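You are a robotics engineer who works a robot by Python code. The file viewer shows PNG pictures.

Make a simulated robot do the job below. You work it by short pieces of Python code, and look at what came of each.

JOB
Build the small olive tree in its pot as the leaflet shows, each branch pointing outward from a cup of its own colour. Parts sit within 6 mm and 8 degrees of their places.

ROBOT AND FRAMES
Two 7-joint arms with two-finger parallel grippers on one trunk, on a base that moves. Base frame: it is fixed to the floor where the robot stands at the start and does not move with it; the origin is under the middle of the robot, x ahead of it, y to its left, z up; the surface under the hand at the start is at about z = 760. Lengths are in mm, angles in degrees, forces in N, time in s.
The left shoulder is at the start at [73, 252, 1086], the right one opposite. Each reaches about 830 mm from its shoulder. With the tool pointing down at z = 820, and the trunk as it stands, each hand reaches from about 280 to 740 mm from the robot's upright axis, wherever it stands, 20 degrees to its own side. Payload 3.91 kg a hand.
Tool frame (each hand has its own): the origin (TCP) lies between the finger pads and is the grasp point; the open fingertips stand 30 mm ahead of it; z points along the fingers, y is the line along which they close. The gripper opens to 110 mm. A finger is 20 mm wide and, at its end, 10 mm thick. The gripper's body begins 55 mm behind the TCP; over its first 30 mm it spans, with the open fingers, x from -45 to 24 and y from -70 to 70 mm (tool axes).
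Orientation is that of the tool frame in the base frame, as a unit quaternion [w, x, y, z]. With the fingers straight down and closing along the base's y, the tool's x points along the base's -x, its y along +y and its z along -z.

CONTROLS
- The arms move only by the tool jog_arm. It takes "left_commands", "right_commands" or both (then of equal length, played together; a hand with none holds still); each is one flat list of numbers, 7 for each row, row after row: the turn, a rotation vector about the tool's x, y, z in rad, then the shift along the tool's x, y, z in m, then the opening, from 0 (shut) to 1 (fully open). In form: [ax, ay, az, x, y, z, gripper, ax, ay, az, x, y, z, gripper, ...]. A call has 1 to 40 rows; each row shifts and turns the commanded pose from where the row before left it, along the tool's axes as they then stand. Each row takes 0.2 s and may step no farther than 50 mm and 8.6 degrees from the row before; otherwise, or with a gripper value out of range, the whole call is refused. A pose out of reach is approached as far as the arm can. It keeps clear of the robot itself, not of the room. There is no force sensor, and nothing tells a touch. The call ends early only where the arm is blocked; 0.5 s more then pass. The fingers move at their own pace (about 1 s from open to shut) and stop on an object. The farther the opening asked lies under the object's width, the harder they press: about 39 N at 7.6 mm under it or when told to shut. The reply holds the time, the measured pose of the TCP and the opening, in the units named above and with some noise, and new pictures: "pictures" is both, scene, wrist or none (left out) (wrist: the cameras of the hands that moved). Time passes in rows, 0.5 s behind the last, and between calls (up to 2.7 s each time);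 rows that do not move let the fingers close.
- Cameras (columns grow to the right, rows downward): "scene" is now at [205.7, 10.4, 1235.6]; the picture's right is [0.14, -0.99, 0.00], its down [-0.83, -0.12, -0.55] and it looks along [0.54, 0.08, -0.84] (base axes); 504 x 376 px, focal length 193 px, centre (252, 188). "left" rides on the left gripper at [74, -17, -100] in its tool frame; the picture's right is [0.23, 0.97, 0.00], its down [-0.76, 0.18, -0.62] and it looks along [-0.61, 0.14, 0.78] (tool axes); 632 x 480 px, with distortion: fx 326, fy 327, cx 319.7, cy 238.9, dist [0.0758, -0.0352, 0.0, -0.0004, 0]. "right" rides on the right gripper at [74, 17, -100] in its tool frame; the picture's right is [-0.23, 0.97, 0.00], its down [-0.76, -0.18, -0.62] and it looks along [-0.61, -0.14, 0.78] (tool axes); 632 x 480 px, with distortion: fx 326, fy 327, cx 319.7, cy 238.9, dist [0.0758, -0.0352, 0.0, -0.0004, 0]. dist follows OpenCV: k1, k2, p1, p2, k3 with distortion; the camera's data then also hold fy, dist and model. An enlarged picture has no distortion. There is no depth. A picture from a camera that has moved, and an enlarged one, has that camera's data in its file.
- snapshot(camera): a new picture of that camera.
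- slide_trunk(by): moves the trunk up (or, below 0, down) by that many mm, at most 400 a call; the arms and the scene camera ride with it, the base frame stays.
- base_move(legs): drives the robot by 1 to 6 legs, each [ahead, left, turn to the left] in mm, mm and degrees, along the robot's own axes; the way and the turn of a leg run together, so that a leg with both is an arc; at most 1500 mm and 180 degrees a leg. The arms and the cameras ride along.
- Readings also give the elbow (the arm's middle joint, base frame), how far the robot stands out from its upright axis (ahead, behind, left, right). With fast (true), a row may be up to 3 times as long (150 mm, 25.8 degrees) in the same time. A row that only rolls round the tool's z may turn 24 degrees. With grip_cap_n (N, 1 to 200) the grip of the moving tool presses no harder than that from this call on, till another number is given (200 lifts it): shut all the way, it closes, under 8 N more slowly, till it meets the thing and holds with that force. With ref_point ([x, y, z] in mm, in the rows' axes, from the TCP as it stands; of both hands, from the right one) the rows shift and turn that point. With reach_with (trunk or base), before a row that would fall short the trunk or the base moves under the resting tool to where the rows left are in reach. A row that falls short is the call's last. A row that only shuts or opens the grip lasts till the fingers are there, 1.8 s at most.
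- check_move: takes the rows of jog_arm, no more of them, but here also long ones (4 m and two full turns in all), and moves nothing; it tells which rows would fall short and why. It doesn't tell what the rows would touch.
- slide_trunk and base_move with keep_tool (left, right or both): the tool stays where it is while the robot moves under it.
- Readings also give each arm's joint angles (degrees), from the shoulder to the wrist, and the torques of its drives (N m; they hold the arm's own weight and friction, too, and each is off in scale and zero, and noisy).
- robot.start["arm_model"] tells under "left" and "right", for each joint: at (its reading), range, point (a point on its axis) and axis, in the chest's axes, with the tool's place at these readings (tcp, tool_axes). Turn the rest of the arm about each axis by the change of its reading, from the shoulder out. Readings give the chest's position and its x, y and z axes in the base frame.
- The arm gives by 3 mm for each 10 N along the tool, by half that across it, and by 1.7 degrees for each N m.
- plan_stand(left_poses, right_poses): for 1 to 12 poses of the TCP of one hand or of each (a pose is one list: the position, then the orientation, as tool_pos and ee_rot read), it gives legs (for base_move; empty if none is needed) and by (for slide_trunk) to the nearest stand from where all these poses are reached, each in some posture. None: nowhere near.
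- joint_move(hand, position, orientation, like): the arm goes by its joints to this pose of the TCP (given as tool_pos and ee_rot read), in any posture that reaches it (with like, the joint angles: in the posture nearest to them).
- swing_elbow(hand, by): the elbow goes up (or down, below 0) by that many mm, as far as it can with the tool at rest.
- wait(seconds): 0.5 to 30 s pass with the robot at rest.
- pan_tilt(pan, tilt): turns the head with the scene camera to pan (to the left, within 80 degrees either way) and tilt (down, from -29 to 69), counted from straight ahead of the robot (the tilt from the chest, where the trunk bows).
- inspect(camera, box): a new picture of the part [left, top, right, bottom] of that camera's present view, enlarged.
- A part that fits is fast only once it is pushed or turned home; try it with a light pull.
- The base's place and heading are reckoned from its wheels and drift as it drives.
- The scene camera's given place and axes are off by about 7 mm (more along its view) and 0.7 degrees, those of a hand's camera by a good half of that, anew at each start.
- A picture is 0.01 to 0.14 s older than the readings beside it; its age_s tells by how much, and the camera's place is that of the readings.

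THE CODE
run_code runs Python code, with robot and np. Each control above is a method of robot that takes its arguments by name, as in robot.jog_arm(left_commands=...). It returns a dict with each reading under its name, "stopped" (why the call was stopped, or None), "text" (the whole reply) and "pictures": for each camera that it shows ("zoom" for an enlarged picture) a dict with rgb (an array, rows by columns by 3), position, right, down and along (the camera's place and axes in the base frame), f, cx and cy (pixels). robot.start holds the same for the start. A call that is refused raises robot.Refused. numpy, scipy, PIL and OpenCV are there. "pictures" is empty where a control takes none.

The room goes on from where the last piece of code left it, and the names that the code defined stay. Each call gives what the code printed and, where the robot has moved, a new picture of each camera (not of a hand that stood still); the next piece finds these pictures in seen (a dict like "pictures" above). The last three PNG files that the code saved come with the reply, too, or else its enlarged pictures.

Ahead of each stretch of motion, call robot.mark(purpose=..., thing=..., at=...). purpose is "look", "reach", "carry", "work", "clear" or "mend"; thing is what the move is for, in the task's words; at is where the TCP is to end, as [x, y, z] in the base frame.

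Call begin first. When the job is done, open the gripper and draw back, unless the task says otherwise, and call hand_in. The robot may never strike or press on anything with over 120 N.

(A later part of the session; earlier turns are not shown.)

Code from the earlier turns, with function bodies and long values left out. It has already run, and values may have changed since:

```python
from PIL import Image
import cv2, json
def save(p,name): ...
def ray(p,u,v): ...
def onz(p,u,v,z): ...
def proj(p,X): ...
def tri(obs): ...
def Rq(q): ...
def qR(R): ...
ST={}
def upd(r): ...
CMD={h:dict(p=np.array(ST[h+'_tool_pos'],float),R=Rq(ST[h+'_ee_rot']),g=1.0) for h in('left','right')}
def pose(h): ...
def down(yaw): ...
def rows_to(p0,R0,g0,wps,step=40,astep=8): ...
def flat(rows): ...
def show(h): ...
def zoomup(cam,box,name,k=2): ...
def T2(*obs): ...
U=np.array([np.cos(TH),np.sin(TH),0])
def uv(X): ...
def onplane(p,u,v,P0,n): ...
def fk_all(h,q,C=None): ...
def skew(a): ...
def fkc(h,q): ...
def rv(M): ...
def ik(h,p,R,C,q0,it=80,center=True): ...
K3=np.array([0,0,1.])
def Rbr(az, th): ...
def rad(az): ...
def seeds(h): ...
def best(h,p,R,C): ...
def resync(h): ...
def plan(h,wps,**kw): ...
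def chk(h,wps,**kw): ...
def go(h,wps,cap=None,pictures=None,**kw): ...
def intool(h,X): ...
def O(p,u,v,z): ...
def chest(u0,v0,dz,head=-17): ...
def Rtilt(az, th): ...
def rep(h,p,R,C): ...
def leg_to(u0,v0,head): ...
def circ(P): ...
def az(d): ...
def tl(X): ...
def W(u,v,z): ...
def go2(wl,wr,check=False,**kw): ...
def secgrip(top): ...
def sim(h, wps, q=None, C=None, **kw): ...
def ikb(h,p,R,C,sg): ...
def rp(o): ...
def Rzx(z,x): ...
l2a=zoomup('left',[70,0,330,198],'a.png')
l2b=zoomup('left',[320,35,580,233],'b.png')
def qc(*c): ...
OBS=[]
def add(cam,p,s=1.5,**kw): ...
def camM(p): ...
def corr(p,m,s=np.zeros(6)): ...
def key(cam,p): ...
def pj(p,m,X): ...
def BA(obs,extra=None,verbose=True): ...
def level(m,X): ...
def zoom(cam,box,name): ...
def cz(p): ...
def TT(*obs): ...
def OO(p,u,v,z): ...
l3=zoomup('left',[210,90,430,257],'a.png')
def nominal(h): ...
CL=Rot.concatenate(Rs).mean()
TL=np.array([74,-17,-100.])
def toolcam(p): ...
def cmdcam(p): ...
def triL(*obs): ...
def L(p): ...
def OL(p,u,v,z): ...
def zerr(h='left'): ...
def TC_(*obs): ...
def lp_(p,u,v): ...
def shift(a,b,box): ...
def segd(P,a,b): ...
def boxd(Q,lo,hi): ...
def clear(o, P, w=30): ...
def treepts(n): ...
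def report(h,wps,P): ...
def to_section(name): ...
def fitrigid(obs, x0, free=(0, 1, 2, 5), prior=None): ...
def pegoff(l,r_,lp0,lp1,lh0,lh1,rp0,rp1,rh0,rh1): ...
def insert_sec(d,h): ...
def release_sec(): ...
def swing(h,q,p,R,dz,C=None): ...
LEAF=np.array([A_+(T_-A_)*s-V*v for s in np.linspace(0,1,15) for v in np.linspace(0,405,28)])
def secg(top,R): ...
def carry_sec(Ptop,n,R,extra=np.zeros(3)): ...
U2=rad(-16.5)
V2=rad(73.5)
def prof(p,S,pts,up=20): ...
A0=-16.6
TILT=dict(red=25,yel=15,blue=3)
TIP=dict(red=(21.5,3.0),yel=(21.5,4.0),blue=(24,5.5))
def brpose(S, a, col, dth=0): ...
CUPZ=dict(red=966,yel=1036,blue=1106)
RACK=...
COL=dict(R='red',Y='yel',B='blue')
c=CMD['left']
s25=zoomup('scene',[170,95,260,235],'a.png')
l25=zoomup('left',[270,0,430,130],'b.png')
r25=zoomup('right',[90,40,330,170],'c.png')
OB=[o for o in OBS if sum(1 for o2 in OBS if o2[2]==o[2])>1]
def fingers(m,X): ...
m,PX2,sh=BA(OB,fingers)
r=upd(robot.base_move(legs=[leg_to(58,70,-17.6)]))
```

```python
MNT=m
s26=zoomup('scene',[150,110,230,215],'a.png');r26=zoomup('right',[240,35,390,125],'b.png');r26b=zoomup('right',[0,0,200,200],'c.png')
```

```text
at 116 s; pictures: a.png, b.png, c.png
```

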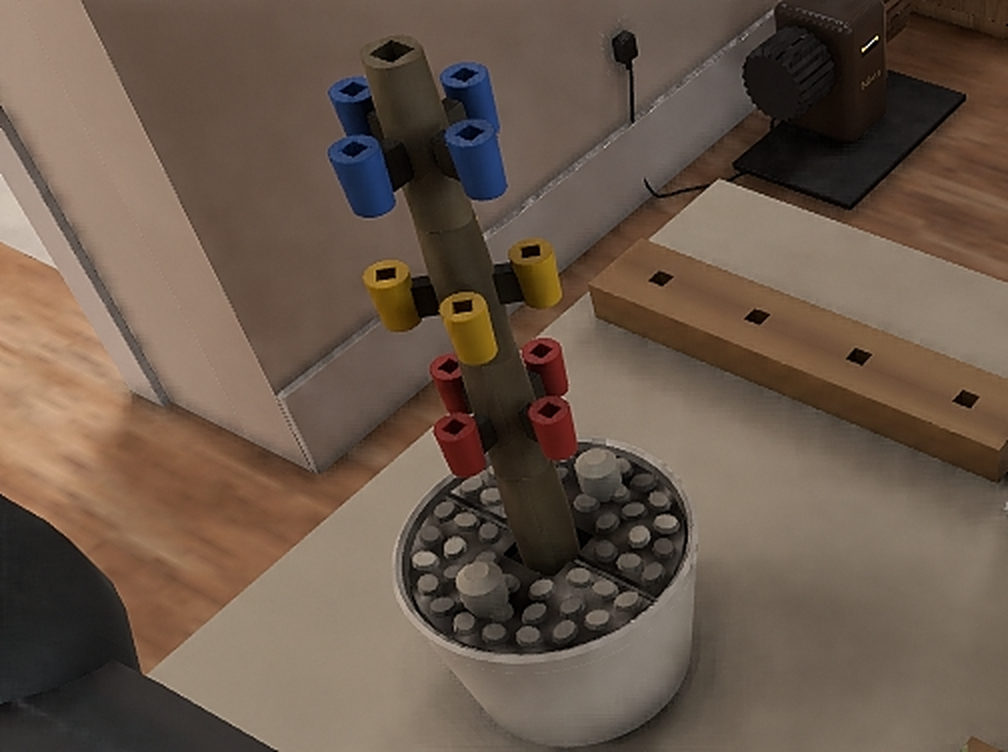

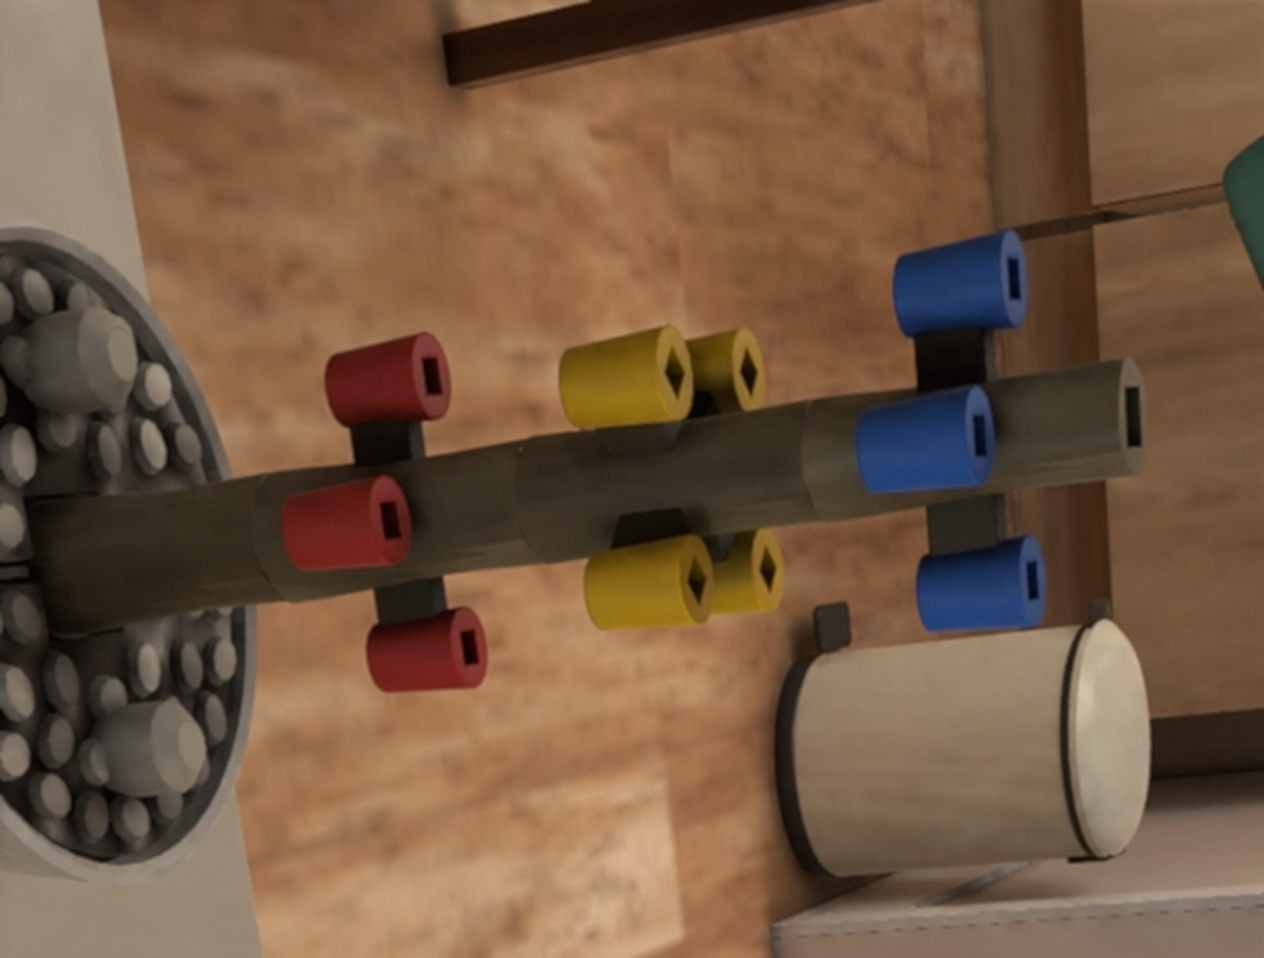

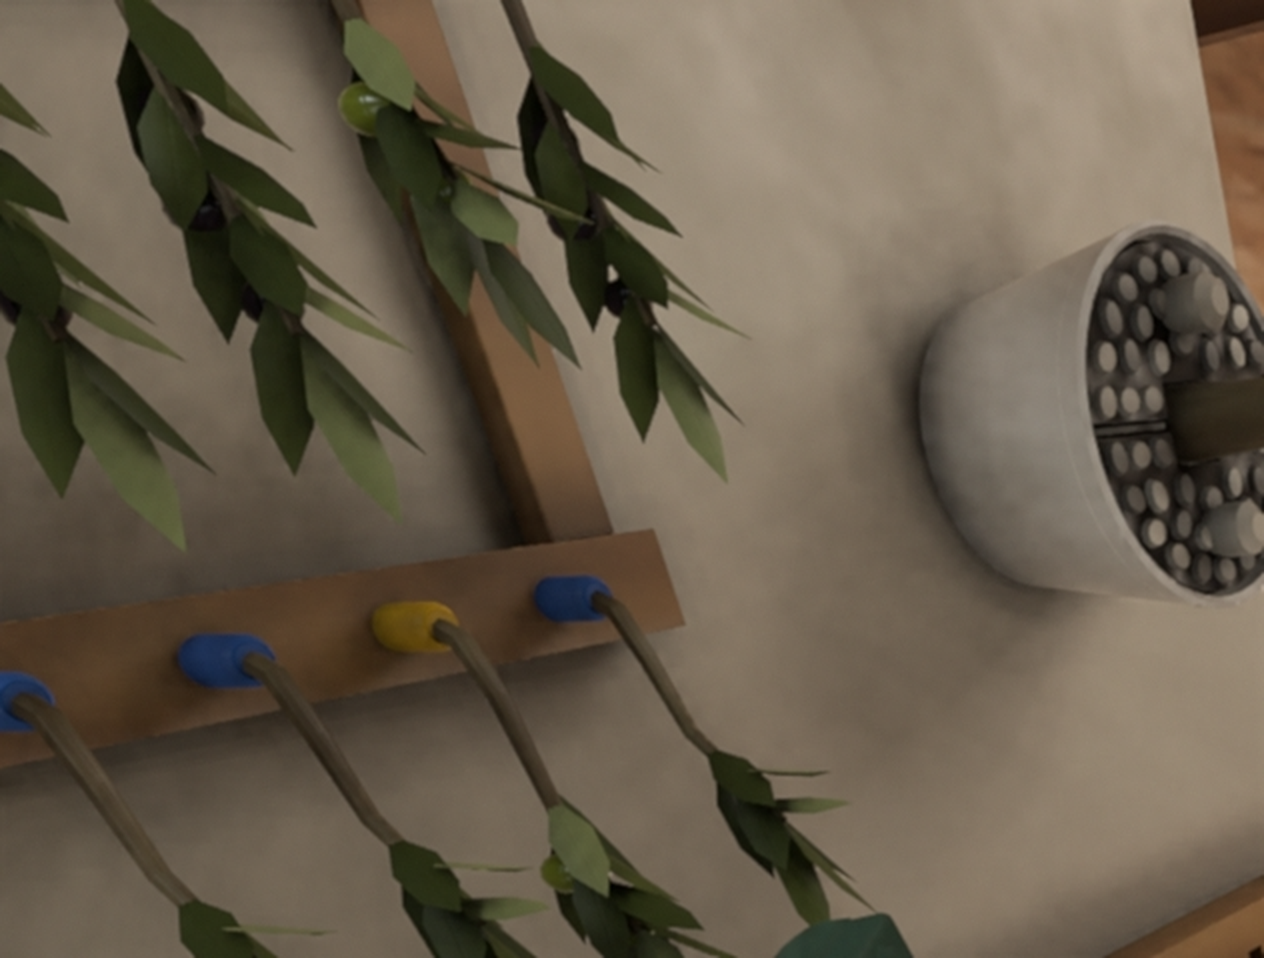

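```python
CH=dict(red=116.6,yel=186.2,blue=256.2);HT=279.7
def cupm(col,a): return (29*np.cos(np.radians(a)),29*np.sin(np.radians(a)),CH[col])
cs_,cr_=cz(s26),cz(r26)
so=[((0,0,HT),392,51),(cupm('blue',90),351,89),(cupm('blue',180),354,149),(cupm('blue',270),470,132),(cupm('blue',0),464,75),(cupm('yel',135),386,274),(cupm('yel',225),462,306),(cupm('yel',315),531,251),(cupm('red',90),449,367),(cupm('red',180),456,428),(cupm('red',270),549,409),(cupm('red',0),542,351)]
ro=[((0,0,HT),1133,416),(cupm('blue',180),1014,279),(cupm('blue',270),980,437),(cupm('blue',0),1032,581),(cupm('yel',225),674,373),(cupm('yel',135),749,370),(cupm('yel',315),696,581),(cupm('yel',45),768,570),(cupm('red',180),431,376),(cupm('red',270),389,520),(cupm('red',0),470,648)]
for ob in([(cs_,*o) for o in so],[(cr_,*o) for o in ro],[(cs_,*o) for o in so]+[(cr_,*o) for o in ro]):
    x,e=fitrigid(ob,[*PX2['pot'],0,0,-16.5],free=range(6));print(uv(x[:3]),x[3:],np.abs(e).max())
TX=x.copy();TREE=TX[:3].copy();A0=TX[5]
for nm,(u,v) in dict(B1=(598,599),Y3=(440,628),B2=(252,661),B3=(24,703)).items(): print(nm,uv(OO(r26b,u,v,806)),RACK[nm])
```

```text
[493.91 504.97 850.47] [  0.03   0.25 -16.15] 1.4
[494.84 504.67 849.16] [  0.24   0.1  -16.53] 1.5
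[494.77 505.79 848.51] [ -0.08   0.23 -16.47] 4.0
B1 [526.95 241.55 806.  ] (527.5, 240)
Y3 [527.77 188.87 806.  ] (528, 187.4)
B2 [528.21 136.63 806.  ] (528.8, 134.8)
B3 [529.09  84.39 806.  ] (529.5, 82.5)
at 116 s; pictures: none, as the robot has not moved
```

```python
from scipy.interpolate import PchipInterpolator
TREE=W(494.5,505.2,849.5);A0=-16.4
def chain(pts,n=3):
    P=np.array(pts,float);o=[P[0]]
    for a,b in zip(P[:-1],P[1:]): o+=[a+(b-a)*k/n for k in range(1,n+1)]
    return np.array(o)
BR=dict(red=chain([(0,-38,4),(0,-12,8),(3.5,6,4),(21.5,12.5,4),(54,15.5,5),(85,20,24),(155,33,26)]),
        yel=chain([(0,-38,4),(0,-12,8),(3.5,6.5,4),(21,14,4),(53,21,5),(80,32,24),(122,50,25)]),
        blue=chain([(0,-38,4),(0,-12,8),(3.5,6.3,4),(44,21.5,5),(66,44,26),(86,64,27)]))
def brs(col,S,a,peg=True):
    B=BR[col] if peg else BR[col][3:];return np.c_[np.array(S)+B[:,:1]*rad(a)+B[:,1:2]*K3,B[:,2]]
PLACED=[];LEFT=list(RACK);SPRIG=W(331,-50,787)
def cupS(col,a): return TREE+29*rad(a+A0)+K3*(CH[col]+18.5)
def obstacles(skip=None):
    o={}
    t=[[*(TREE+K3*z),13] for z in np.arange(10,HT-5,12)]
    for col,azs in(('red',(0,90,180,270)),('yel',(45,135,225,315)),('blue',(0,90,180,270))):
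        t+=[[*(TREE+29*rad(a+A0)+K3*(CH[col]-dz)),9.5] for a in azs for dz in(5,18)]
    o['trunk']=np.array(t)
    o['pot']=np.array([[*(TREE+68*rad(a)+K3*z),8] for a in range(0,360,15) for z in(5,-30)]+[[*(TREE+s*44*U+K3*22),13] for s in(1,-1)])
    pl=[brs(c_,cupS(c_,a),a+A0,False) for c_,a in PLACED if (c_,a)!=skip]
    if pl: o['placed']=np.concatenate(pl)
    rk=[brs(COL[n[0]],W(*RACK[n],806),A0,False) for n in LEFT if n!=skip]
    if rk: o['rack']=np.concatenate(rk)
    if SPRIG is not None: o['sprig']=np.array([[*(SPRIG+K3*z),r_] for z,r_ in((12,12),(35,7),(60,5),(90,26),(120,28),(145,22))])
    o['leaflet']=np.c_[LEAF,np.full(len(LEAF),6)]
    p,R=pose('right');w=ST['right_grip_width']/2
    rh=[[*(p+R.apply([0,s*(w+7),z])),14] for s in(1,-1) for z in(20,0,-20,-40)]+[[*(p+R.apply([0,y,z])),36] for y in(-45,0,45) for z in(-78,-100)]+[[*(p+R.apply([84,19,-112])),34],[*(p+R.apply([0,0,-140])),48],[*(p+R.apply([0,0,-190])),60]]
    el=np.array(ST['right_elbow']);wr_=p+R.apply([0,0,-190]);rh+=[[*(wr_+(el-wr_)*s),70] for s in(.3,.5,.75,1)]
    o['right']=np.array(rh);return o
def gaps(o,obs,held=None,w=26):
    best={}
    for i,(q,e,m_,pts,p,R) in enumerate(o):
        wr_,el=pts[5],pts[3];d=(el-wr_)/np.linalg.norm(el-wr_)
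        if held is not None: H=p+R.apply(held[:,:3])
        for nm,Sx in obs.items():
            P=Sx[:,:3];rr=Sx[:,3];Q=R.inv().apply(P-p)
            g=dict(wrist=np.linalg.norm(P-wr_,axis=1)-58,fore=np.minimum(segd(P,wr_+d*85,wr_+d*130)-68,segd(P,wr_,el)-50),elbow=np.linalg.norm(P-el,axis=1)-78,upper=segd(P,el,pts[1])-65,
              cam=np.linalg.norm(Q-[84,-19,-112],axis=1)-32,body=np.minimum(np.minimum(boxd(Q,[-25,-72,-110],[25,72,-55]),boxd(Q,[-47,-25,-120],[0,25,-72])),segd(Q,np.array([0,0,-110.]),np.array([0,0,-150.]))-46),
              fing=np.minimum(boxd(Q,[-10,-w/2-10,5],[10,w/2+10,30]),boxd(Q,[-12,-w/2-18,-55],[12,w/2+18,5])))
            if held is not None: g['held']=(np.linalg.norm(P[:,None]-H[None],axis=2)-held[:,3]).min(1)
            for k,v in g.items():
                v=(v-rr).min();kk=k+'-'+nm
                if kk not in best or v<best[kk][0]: best[kk]=(int(round(v)),i)
    return dict(sorted(best.items(),key=lambda kv:kv[1][0]))
def tilt_az(R,near):
    z=R.apply([0,0,1]);y=R.apply([0,1,0]);r_=np.cross(K3,y);r_/=np.linalg.norm(r_);a=az(r_);a+=360*round((near-a)/360)
    return a,np.degrees(np.arctan2(-z@r_,-z[2]))
def smooth(keys,vmax=44,amax=8.2,v0=9,v1=7,acc=.5):
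    # keys: (tcp, azimuth, lean, opening); gives one waypoint a row, slow at both ends
    Kk=np.array([[*k[0],k[1],k[2],k[3]] for k in keys],float);d=np.maximum(np.linalg.norm(np.diff(Kk[:,:3],axis=0),axis=1),np.hypot(np.diff(Kk[:,3]),np.diff(Kk[:,4]))*vmax/amax)+1e-3
    s=np.r_[0,np.cumsum(d)];X=PchipInterpolator(s,Kk)(np.linspace(0,s[-1],1500))
    dl=np.linalg.norm(np.diff(X[:,:3],axis=0),axis=1);da=np.hypot(np.diff(X[:,3]),np.diff(X[:,4]));L_=np.r_[0,np.cumsum(np.maximum(dl,da*vmax/amax))]
    v=np.minimum(vmax,np.minimum(v0+acc*L_,v1+acc*(L_[-1]-L_)));t=np.r_[0,np.cumsum(np.diff(L_)/v[1:])];n=int(np.ceil(t[-1]))
    Y=np.array([np.interp(np.linspace(0,t[-1],n+1)[1:],t,X[:,j]) for j in range(6)]).T
    return [dict(p=y[:3],R=Rbr(y[3],y[4]),g=y[5],step=49.9,astep=8.55) for y in Y]
def review(wps,obs,held=None,w=26,n=6):
    o=sim('left',wps);g=gaps(o,obs,held,w);j=int(np.argmin([x_[2] for x_ in o]))
    print(len(o),'rows; end',np.round(o[-1][0]),'margin',round(o[j][2],1),'at',j,np.round(o[j][0]),'ikerr',round(max(x_[1] for x_ in o),1),list(g.items())[:n]);return o,g
c=CMD['left'];a_,t_=tilt_az(c['R'],A0-205);print(a_,t_)
S=W(*RACK['R1'],805);gp,gR=brpose(S,A0,'red');hv=gp+K3*45
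keys=[(c['p'],a_,t_,.44),(W(430,250,1130),A0-110,0,.35),(W(365,263,960),A0-15,22,.26),(hv,A0,25,.26)]
wps=smooth(keys,v0=22);o,g_=review(wps+[dict(p=gp)],obstacles('R1'));chk('left',wps)
```

```text
-221.55739503407625 25.345809753079692
31 rows; end [ 78.  46. -94. 112. -94.  84.  67.] margin 0.3 at 5 [113.  37. -65. 114. -81. 115. -84.] ikerr 0.0 [('body-rack', (9, 30)), ('fing-rack', (12, 30)), ('cam-rack', (35, 30)), ('elbow-trunk', (55, 23)), ('fore-trunk', (59, 26)), ('upper-trunk', (68, 23))]
29 rows: every row is in reach
at 116 s; pictures: scene
```

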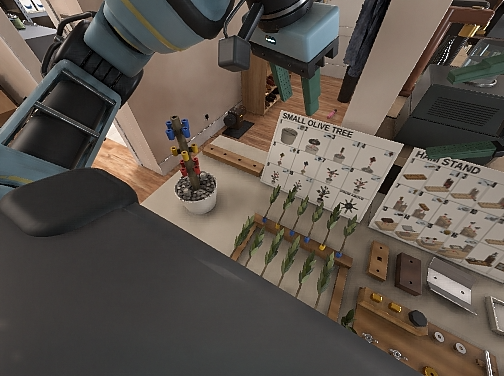

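```python
keys=[(c['p'],a_,t_,.44),(W(450,225,1130),A0-160,18,.38),(W(375,260,975),A0-40,18,.26),(hv,A0,25,.26)]
wps=smooth(keys,v0=22);o,g_=review(wps+[dict(p=gp)],obstacles('R1'));chk('left',wps)
robot.mark(purpose='reach',thing='first red branch',at=list(map(float,gp)))
r=go('left',wps);print(uv(np.array(ST['left_elbow'])),uv(o[len(wps)-1][3][3]))
lA=zoomup('left',[230,20,430,200],'a.png')
```

```text
30 rows; end [ 72.  46. -87. 112. -97.  89.  67.] margin 0.0 at 9 [101.  38. -77. 131. -97. 115. -38.] ikerr 0.3 [('body-rack', (9, 29)), ('fing-rack', (12, 29)), ('elbow-trunk', (34, 17)), ('cam-rack', (35, 29)), ('upper-trunk', (47, 17)), ('fore-trunk', (60, 18))]
28 rows: every row is in reach
left pos [416.7 146.2 881.8] err [-3.49 -0.73  1.61] rot err [ 0.13 -0.06  0.01] grip 28.9 J [97.3, 46.0, -111.0, 117.3, -83.9, 76.5, 69.6]
[ 341.93  529.51 1172.6 ] [ 309.17  540.37 1097.76]
at 122 s; pictures: scene, left, a.png
```

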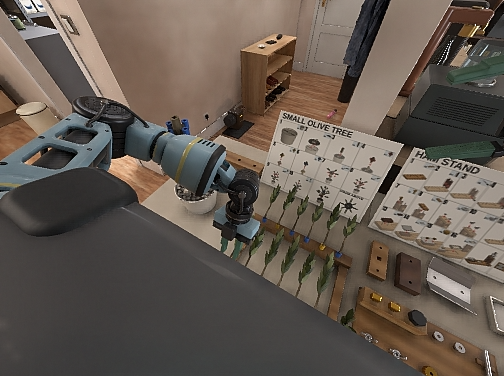

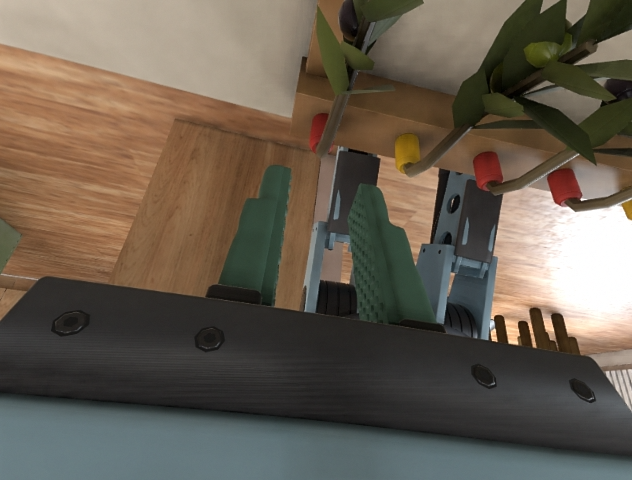

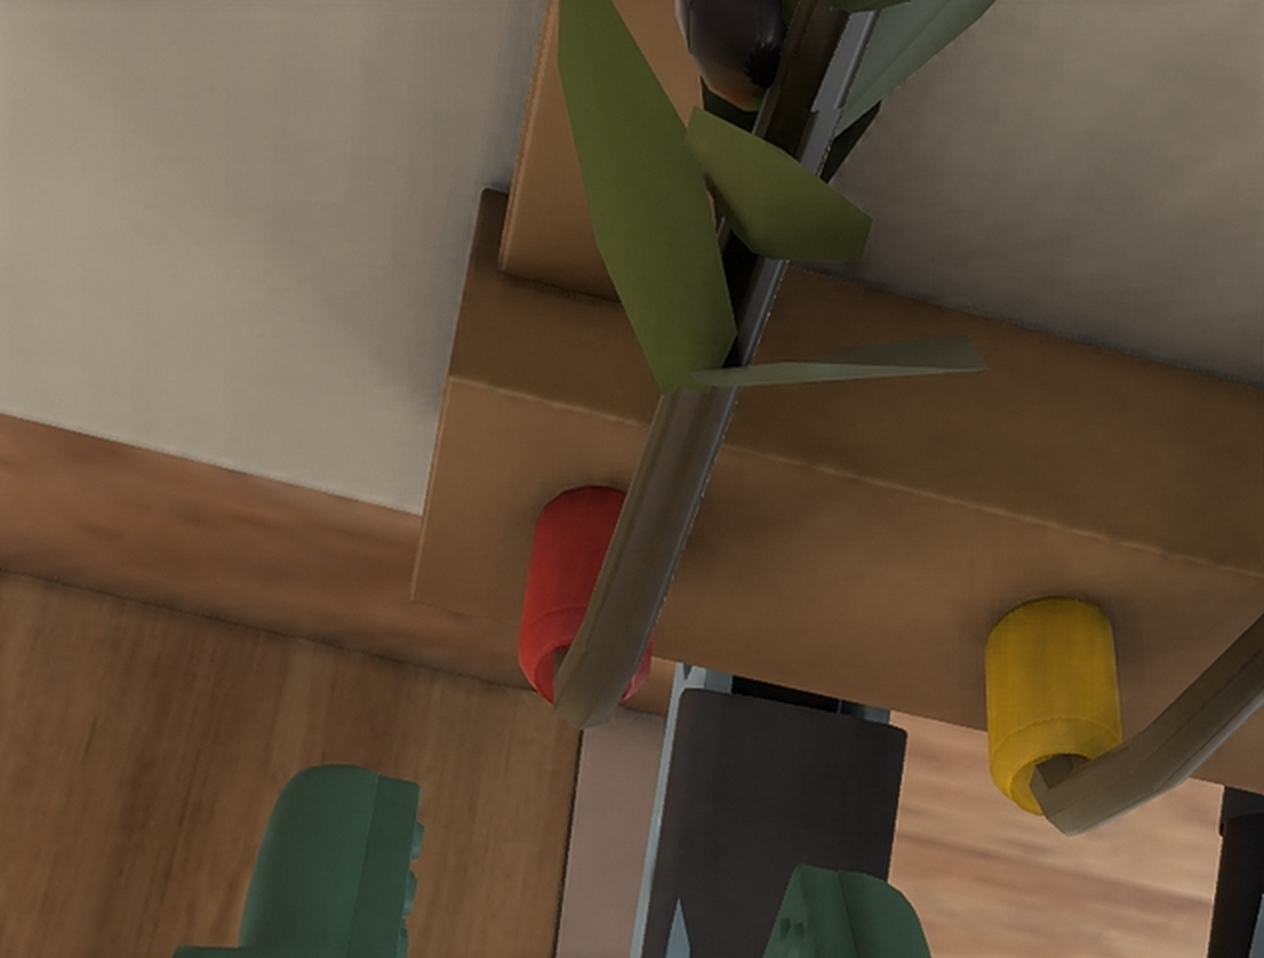

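```python
lB=zoomup('left',[380,110,632,240],'b.png')
cA=cmdcam(lA)
for z in(803,805,807):
    print(z,'Y1',uv(onz(cA,1057/2,773/2,z)),'R1',uv(onz(cA,586/2,668/2,z)),'dia',np.linalg.norm(onz(cA,519/2,650/2,z-3)-onz(cA,652/2,672/2,z-3)))
print(uv(cz(lA)['position']),uv(cA['position']))
```

```text
803 Y1 [322.88 208.47 803.  ] R1 [321.99 262.12 803.  ] dia 14.619828124785794
805 Y1 [325.02 209.59 805.  ] R1 [324.14 262.43 805.  ] dia 14.406652009400407
807 Y1 [327.16 210.7  807.  ] R1 [326.3  262.75 807.  ] dia 14.193475894015009
[465.58 282.67 939.92] [466.57 283.14 937.16]
at 122 s; pictures: b.png
```

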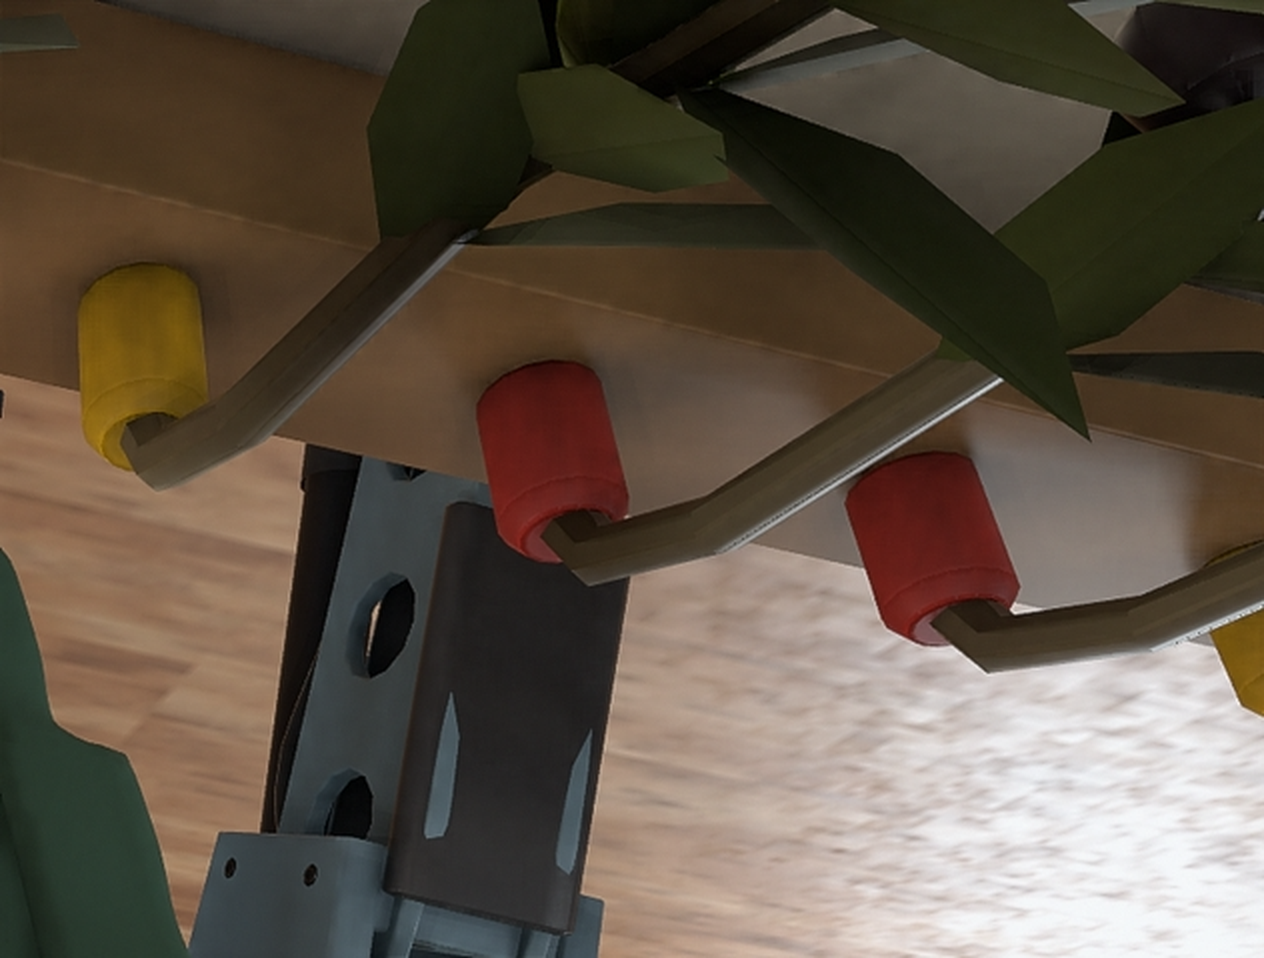

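```python
cB=cmdcam(lB)
for z in(803,805,807):
    Q=[onz(cB,u/2,v/2,z) for u,v in((152,435),(570,527),(960,617))];print(z,[uv(q) for q in Q],np.linalg.norm(Q[0]-Q[2])/2,az(Q[0]-Q[2])-90)
S3_=onz(cB,480,308.5,805);S2_=onz(cB,285,263.5,805)
def profc(cam,S,pts): return [(round(float((X-S)@U2),1),round(float((X-S)[2]),1)) for X in[onplane(cam,u/2,v/2,S,V2) for u,v in pts]]
print(profc(cB,S3_,[(910,492),(945,590),(985,650),(1142,622),(1260,580)]))
print(profc(cB,S2_,[(540,400),(562,497),(585,562),(712,523),(970,362)]))
print('rail edge',uv(onz(cB,0,80,787)),uv(onz(cB,0,187,787)))
print('stem lateral',[uv(onz(cA,u/2,v/2,z)) for u,v,z in((590,690,812),(620,600,817.5),(697,400,820.5))])
```

```text
803 [array([322.43, 207.54, 803.  ]), array([323.51, 153.54, 803.  ]), array([323.87,  98.64, 803.  ])] 54.45260521079186 -16.24150457503353
805 [array([324.58, 208.66, 805.  ]), array([325.64, 155.48, 805.  ]), array([326.  , 101.39, 805.  ])] 53.64086094932196 -16.241504575033545
807 [array([326.73, 209.79, 807.  ]), array([327.77, 157.41, 807.  ]), array([328.13, 104.14, 807.  ])] 52.82911668785204 -16.24150457503353
[(-1.7, -20.6), (-0.9, -4.6), (1.8, 6.0), (19.5, 13.0), (31.6, 15.3)]
[(-1.3, -20.6), (-0.4, -4.8), (1.4, 6.0), (19.7, 13.4), (49.8, 17.0)]
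rail edge [341.12 234.16 787.  ] [309.63 221.37 787.  ]
stem lateral [array([328.75, 262.43, 812.  ]), array([347.11, 263.44, 817.5 ]), array([372.29, 263.36, 820.5 ])]
at 122 s; pictures: none, as the robot has not moved
```

```python
CH_S=20.5
def cupS(col,a): return TREE+29*rad(a+A0)+K3*(CH[col]+CH_S)
def pick(name,S,lift=34):
    col=COL[name[0]];gp,gR=brpose(S,A0,col);c=CMD['left']
    h=c['p'][2]-gp[2]
    go('left',[dict(p=gp+K3*max(h-22,16),R=gR,step=12),dict(p=gp,step=8,g=.2),dict(g=0)])
    za=zoomup('left',[250,90,410,250],'a.png')
    robot.mark(purpose='carry',thing=f'{col} branch'.replace('yel ','yellow '),at=list(map(float,brpose(cupS(col,TARGET[name]),A0+TARGET[name],col)[0])))
    go('left',[dict(p=gp+K3*6,step=3),dict(p=gp+K3*lift,step=9.5)])
    LEFT.remove(name);return za
TARGET=dict(R1=0,R2=180,R3=90,R4=270,Y1=45,Y2=225,Y3=135,Y4=315,B1=0,B2=180,B3=90,B4=270)
zA=pick('R1',W(326.3,263.2,807))
lC=zoomup('left',[270,100,390,220],'b.png')
rC=zoomup('right',[0,0,200,150],'c.png')
```

```text
left pos [419.3 146.1 839.5] err [-2.48 -0.55  2.31] rot err [0.08 0.08 0.24] grip 5.2 J [92.4, 43.9, -112.4, 112.3, -87.5, 73.2, 67.6]
left pos [421.5 145.8 873.1] err [-0.28 -0.85  1.91] rot err [0.08 0.08 0.24] grip 5.2 J [95.6, 45.6, -110.4, 115.7, -84.7, 76.4, 68.9]
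at 125 s; pictures: scene, left, a.png, b.png, c.png
```

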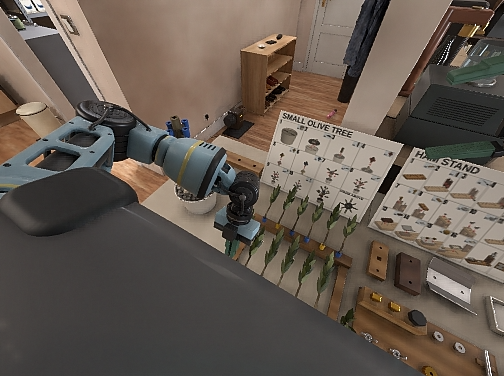

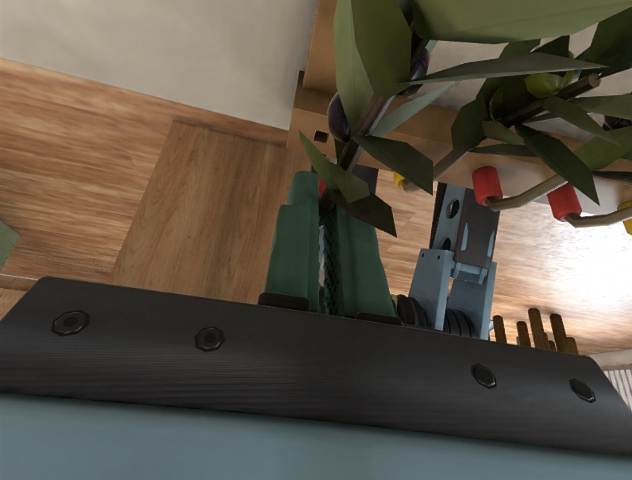

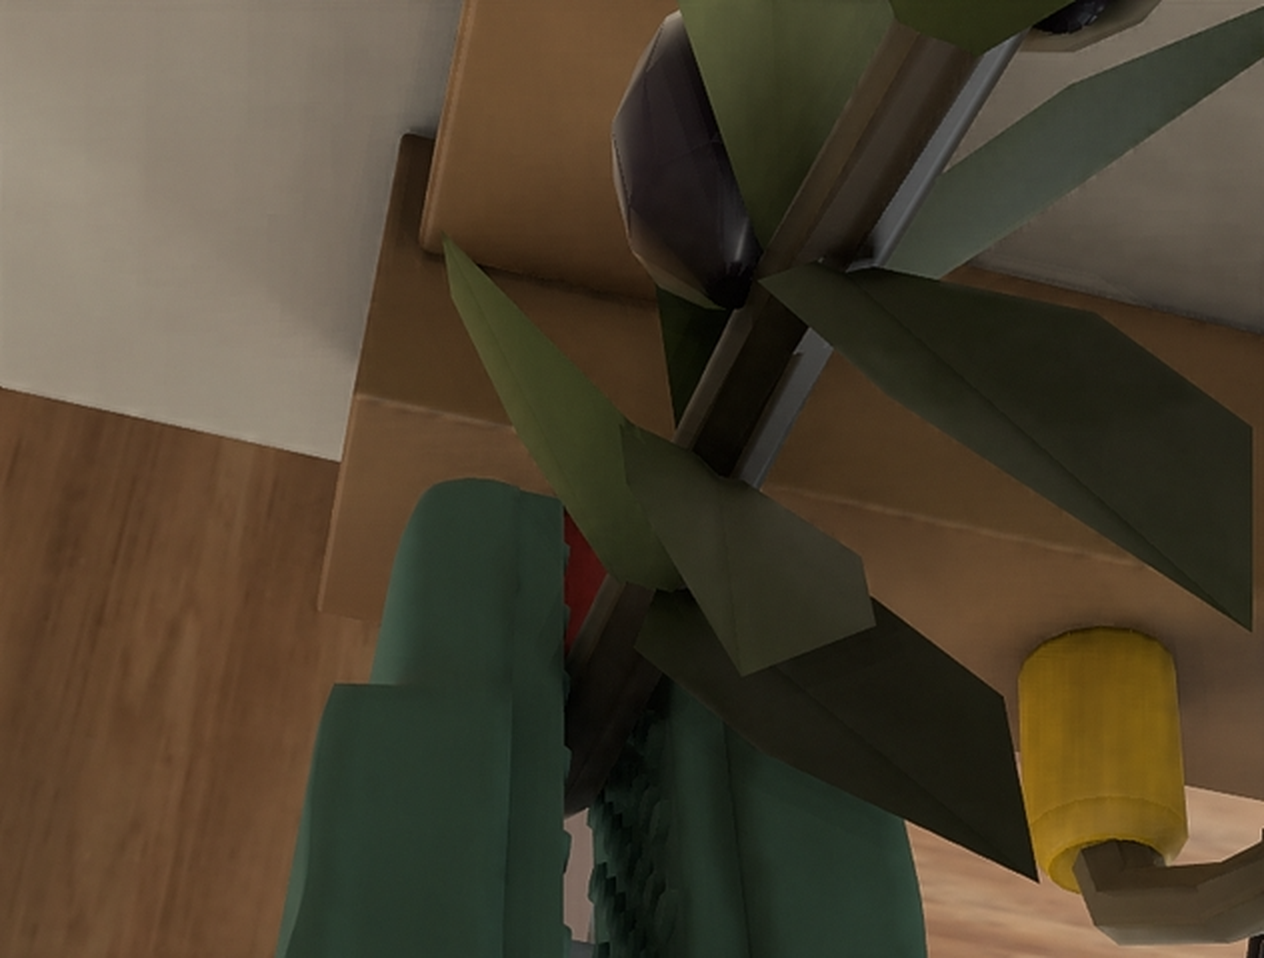

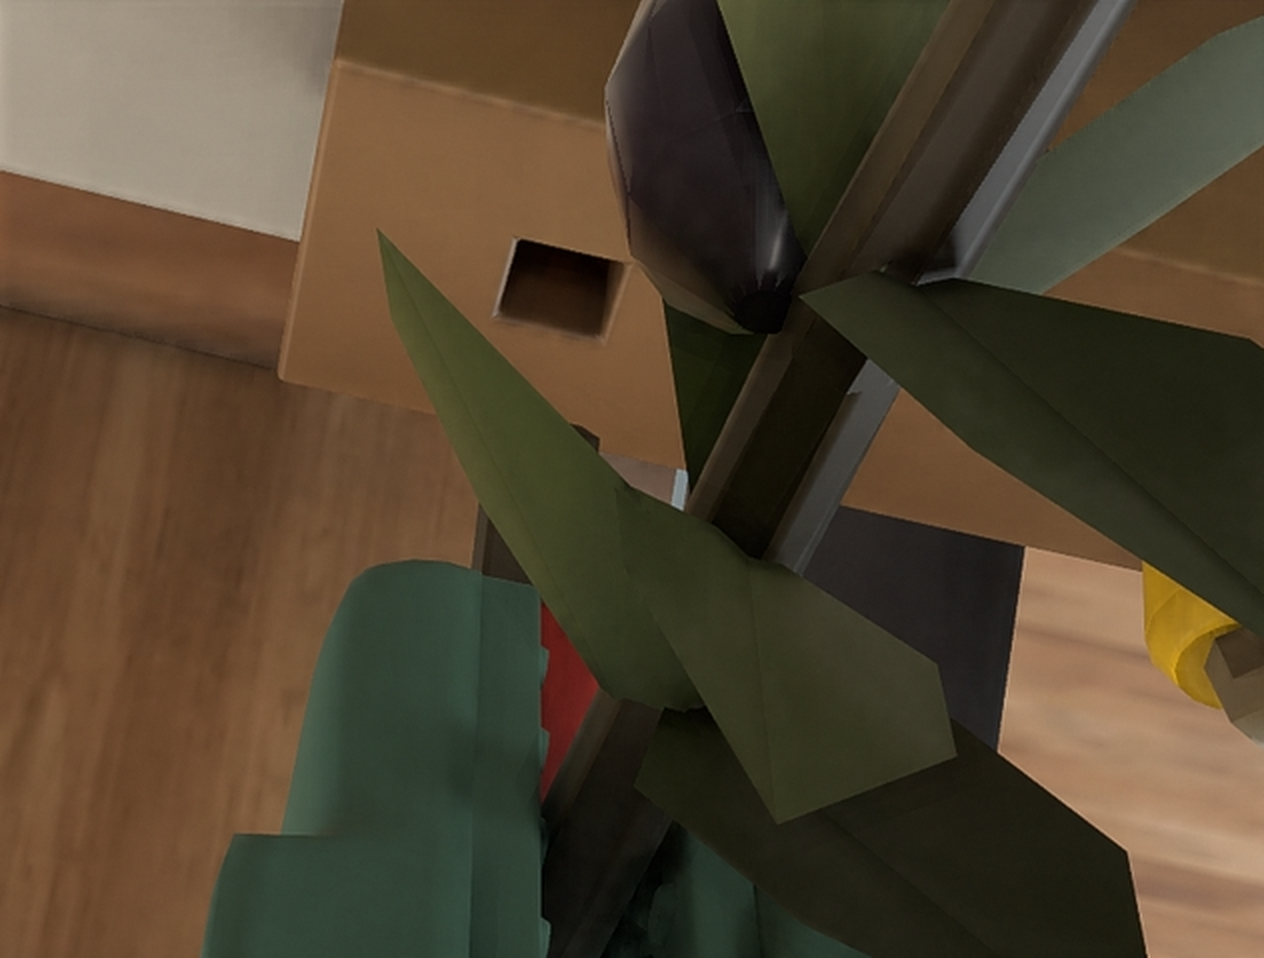

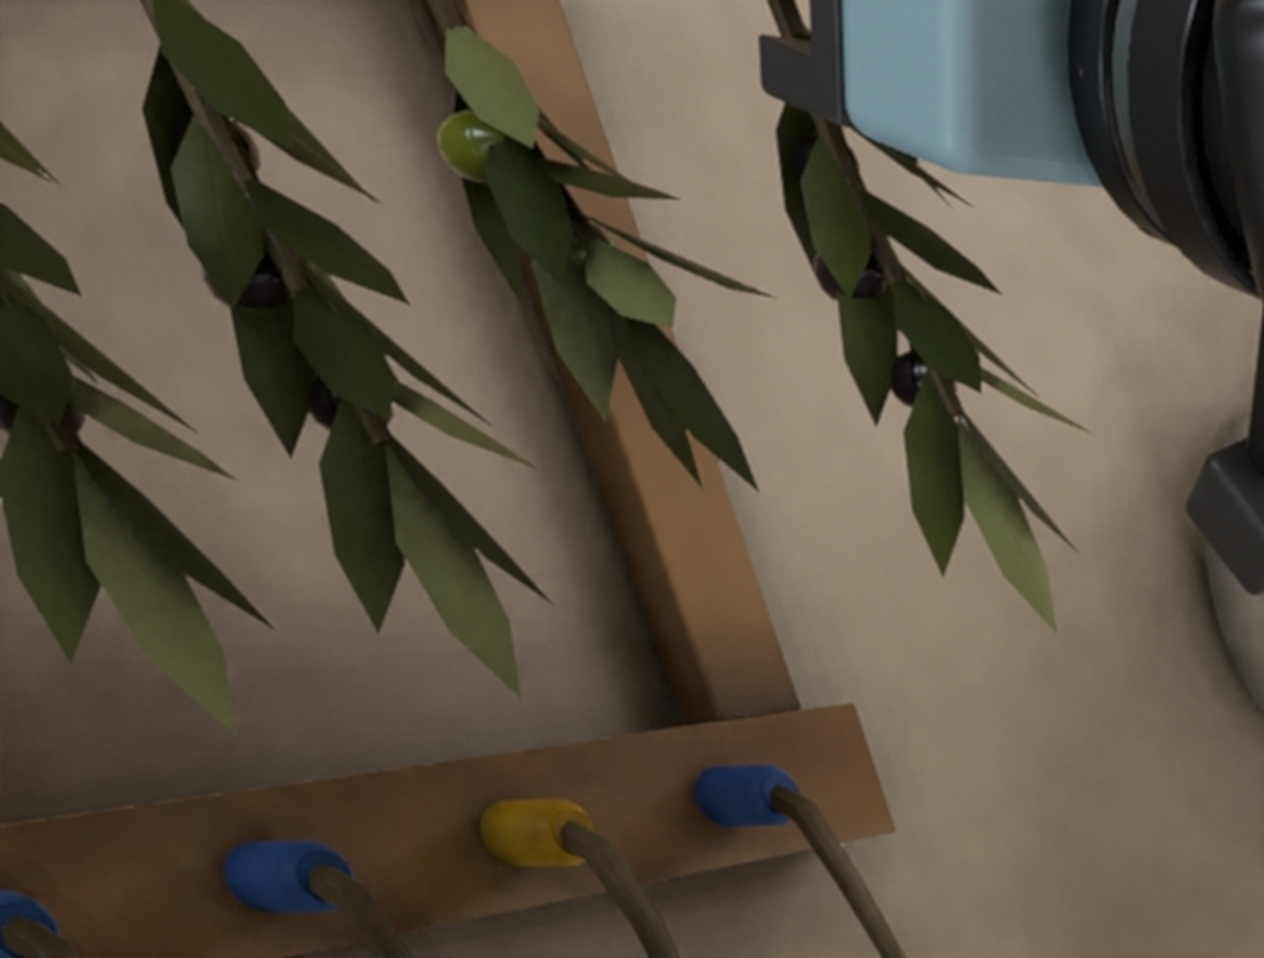

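```python
def heldS(col):
    p,R=brpose([0,0,0],0,col);B=brs(col,[0,0,0],0);return np.c_[R.inv().apply(B[:,:3]-p),B[:,3]]
OFF=W(0,0,0)+np.array([-2.0,-0.7,2.0])   # reading less command
def key(S,a,col,g=0,th=None):
    p,R=brpose(S,a,col);return (p,a,TILT[col] if th is None else th,g)
def nowkey(near=None,g=None):
    c=CMD['left'];a,t=tilt_az(c['R'],NOWAZ if near is None else near);return (c['p'],a,t,c['g'] if g is None else g)
NOWAZ=A0
def orb(col,a,r,dz): return TREE+r*rad(a+A0)+K3*(CH[col]+CH_S+dz)-OFF
k0=nowkey()
keys=[k0,(k0[0]+K3*70+10*U,A0,25,0),key(W(470,330,1010),A0,'red'),key(orb('red',-45,105,48),A0,'red'),key(orb('red',0,48,45),A0,'red'),key(orb('red',0,29,33),A0,'red')]
wps=smooth(keys,v0=18);o,g_=review(wps,obstacles(),heldS('red'),6,10);chk('left',wps)
```

```text
15 rows; end [ 113.   50. -104.   63.  -76.  109.   14.] margin 4.1 at 11 [ 114.   43. -104.   54.  -76.  111.   12.] ikerr 0.0 [('held-trunk', (5, 14)), ('held-rack', (12, 0)), ('fing-trunk', (15, 14)), ('body-trunk', (28, 14)), ('fore-trunk', (29, 14)), ('fing-rack', (41, 0)), ('elbow-trunk', (59, 0)), ('body-rack', (61, 0)), ('upper-trunk', (72, 0)), ('cam-rack', (74, 0))]
15 rows: every row is in reach
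at 125 s; pictures: scene
```

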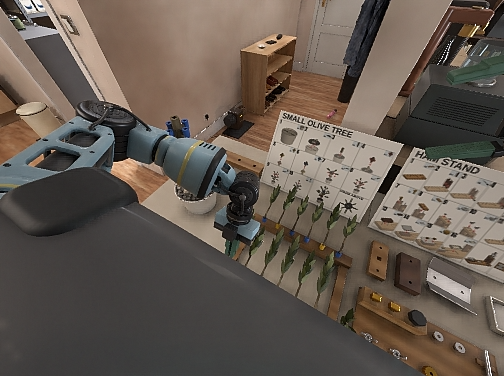

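```python
w2=wps+[dict(p=wps[-1]['p']-33*K3)];c=CMD['left']
print(uv(np.array(ST['left_elbow'])),ST['chest position'])
for dz in(0,50,100):
    q=ST['left_joint angles'] if not dz else swing('left',ST['left_joint angles'],c['p'],c['R'],dz)[0]
    o=sim('left',w2,q=q);g=gaps(o,obstacles(),heldS('red'),6);print(dz,np.round(q),np.round(o[-1][0]),round(min(x_[2] for x_ in o)),uv(o[-1][3][3]),uv(o[-1][3][5]),{k:v for k,v in g.items() if k.endswith('trunk')})
```

```text
[ 342.92  531.06 1162.6 ] [88.9, 37.5, 1226.4]
0 [  96.   46. -110.  116.  -85.   76.   69.] [ 110.   49. -105.   62.  -77.  105.   14.] 4 [ 336.48  545.26 1230.39] [ 639.76  507.96 1187.  ] {'held-trunk': (-13, 15), 'fore-trunk': (5, 15), 'body-trunk': (14, 15), 'fing-trunk': (15, 14), 'elbow-trunk': (59, 0), 'upper-trunk': (72, 0), 'wrist-trunk': (77, 15), 'cam-trunk': (119, 15)}
50 [ 109.   40. -128.  116.  -77.   64.   67.] [ 119.   47. -123.   62.  -66.   99.   11.] 10 [ 341.48  536.58 1260.92] [ 639.77  507.96 1187.  ] {'held-trunk': (-13, 15), 'body-trunk': (14, 15), 'fing-trunk': (15, 14), 'fore-trunk': (17, 15), 'wrist-trunk': (77, 15), 'elbow-trunk': (77, 0), 'upper-trunk': (90, 0), 'cam-trunk': (119, 15)}
100 [ 120.   32. -142.  116.  -68.   52.   62.] [ 126.   43. -138.   62.  -56.   93.    8.] 5 [ 347.98  522.84 1286.48] [ 639.77  507.96 1187.  ] {'held-trunk': (-13, 15), 'body-trunk': (14, 15), 'fing-trunk': (15, 14), 'fore-trunk': (26, 15), 'wrist-trunk': (77, 15), 'elbow-trunk': (104, 0), 'upper-trunk': (117, 0), 'cam-trunk': (119, 15)}
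at 125 s; pictures: none, as the robot has not moved
```

```python
sf=zoom('scene',[90,90,280,235],'a.png')
t,R_,pts,ax=fk_all('left',ST['left_joint angles']);wr_,el=pts[5],pts[3]
a5=ax[4]*np.sign(ax[4]@(el-wr_));print(np.linalg.norm(el-wr_),np.degrees(np.arccos(a5@(el-wr_)/np.linalg.norm(el-wr_))))
im=cv2.resize(np.asarray(sf['rgb']).astype(np.uint8),None,fx=2,fy=2,interpolation=cv2.INTER_CUBIC);cf=cz(sf)
for s in range(0,300,25):
    C_=wr_+a5*s;n=np.cross(a5,C_-cf['position']);n/=np.linalg.norm(n)
    for r_,col in((0,(255,0,0)),(40,(0,255,0)),(-40,(0,255,0)),(55,(255,255,0)),(-55,(255,255,0)),(70,(255,0,255)),(-70,(255,0,255))):
        u,v=proj(cf,C_+n*r_)[0]*2;cv2.circle(im,(int(u),int(v)),3,col,-1)
Image.fromarray(im).save('a.png')
```

```text
308.6316087617221 5.535956495016882
at 125 s; pictures: a.png
```

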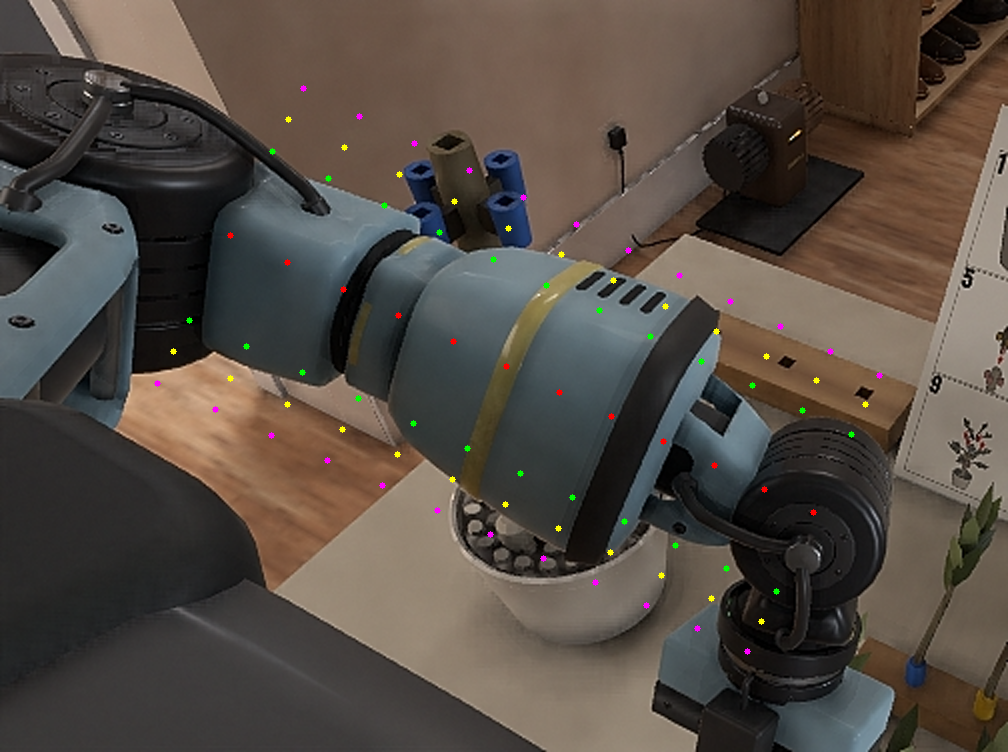

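```python
import inspect as _i
def gaps(o,obs,held=None,w=26):
    best={}
    for i,(q,e,m_,pts,p,R) in enumerate(o):
        wr_,el=pts[5],pts[3];d=(pts[4]-wr_)/np.linalg.norm(pts[4]-wr_)
        if held is not None: H=p+R.apply(held[:,:3])
        for nm,Sx in obs.items():
            P=Sx[:,:3];rr=Sx[:,3];Q=R.inv().apply(P-p);s=(P-wr_)@d;ra=np.linalg.norm(P-wr_-s[:,None]*d,axis=1)
            ss=np.arange(70,290,10.);rs=np.interp(ss,[70,90,150,180,205,230,290],[62,66,58,48,38,46,46])
            fore=np.hypot(np.maximum(ra[:,None]-rs,0),np.maximum(np.abs(s[:,None]-ss)-5,0)).min(1)
            g=dict(wrist=np.linalg.norm(P-wr_,axis=1)-55,fore=np.minimum(fore,segd(P,wr_,wr_+d*70)-40),elbow=np.linalg.norm(P-el,axis=1)-78,upper=segd(P,el,pts[1])-65,
              cam=np.linalg.norm(Q-[84,-19,-112],axis=1)-32,body=np.minimum(np.minimum(boxd(Q,[-25,-72,-110],[25,72,-55]),boxd(Q,[-47,-25,-120],[0,25,-72])),segd(Q,np.array([0,0,-110.]),np.array([0,0,-150.]))-46),
              fing=np.minimum(boxd(Q,[-10,-w/2-10,5],[10,w/2+10,30]),boxd(Q,[-12,-w/2-18,-55],[12,w/2+18,5])))
            if held is not None: g['held']=(np.linalg.norm(P[:,None]-H[None],axis=2)-held[:,3]).min(1)
            for k,v in g.items():
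                v=(v-rr).min();kk=k+'-'+nm
                if kk not in best or v<best[kk][0]: best[kk]=(int(round(v)),i)
    return dict(sorted(best.items(),key=lambda kv:kv[1][0]))
keys=[k0,(k0[0]+K3*70+10*U,A0,25,0),key(W(470,330,1010),A0,'red'),key(orb('red',-35,100,45),A0,'red'),key(orb('red',-3,58,40),A0,'red'),key(orb('red',0,29,32),A0,'red')]
wps=smooth(keys,v0=18,v1=5,acc=.42);o,g_=review(wps,obstacles(),heldS('red'),6,8);chk('left',wps)
r=go('left',wps);print(uv(np.array(ST['left_elbow'])))
def zat(cam,X,name,half=None,k=2):
    # enlarged picture round a point
    p=dict(robot.snapshot(camera=cam)['pictures'][cam]);u,v=proj(corr(p,MNT[cam]),X)[0];H,Wd=p['rgb'].shape[:2]
    hw=half or Wd/12;hh=hw*H/Wd;u=np.clip(u,hw,Wd-hw);v=np.clip(v,hh,H-hh)
    return zoomup(cam,[u-hw,v-hh,u+hw,v+hh],name,k)
def views(X,lh=75):
    return zat('left',X,'a.png',lh),zat('scene',X,'b.png'),zat('right',X,'c.png')
X=cupS('red',0)-K3*8
lD,sD,rD=views(X,110)
```

```text
16 rows; end [ 113.   50. -104.   63.  -76.  109.   14.] margin 3.8 at 10 [ 112.   36. -103.   46.  -75.  111.   11.] ikerr 0.0 [('held-trunk', (4, 15)), ('held-rack', (12, 0)), ('fing-trunk', (15, 15)), ('body-trunk', (28, 15)), ('fore-trunk', (37, 0)), ('fing-rack', (41, 0)), ('elbow-trunk', (59, 0)), ('body-rack', (61, 0))]
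16 rows: every row is in reach
left pos [ 682.6  322.4 1047.1] err [-0.61  0.99  0.31] rot err [0.08 0.08 0.24] grip 5.2 J [113.7, 49.7, -104.3, 63.0, -75.8, 109.0, 14.4]
[ 333.64  547.05 1246.7 ]
at 129 s; pictures: scene, left, a.png, b.png, c.png
```

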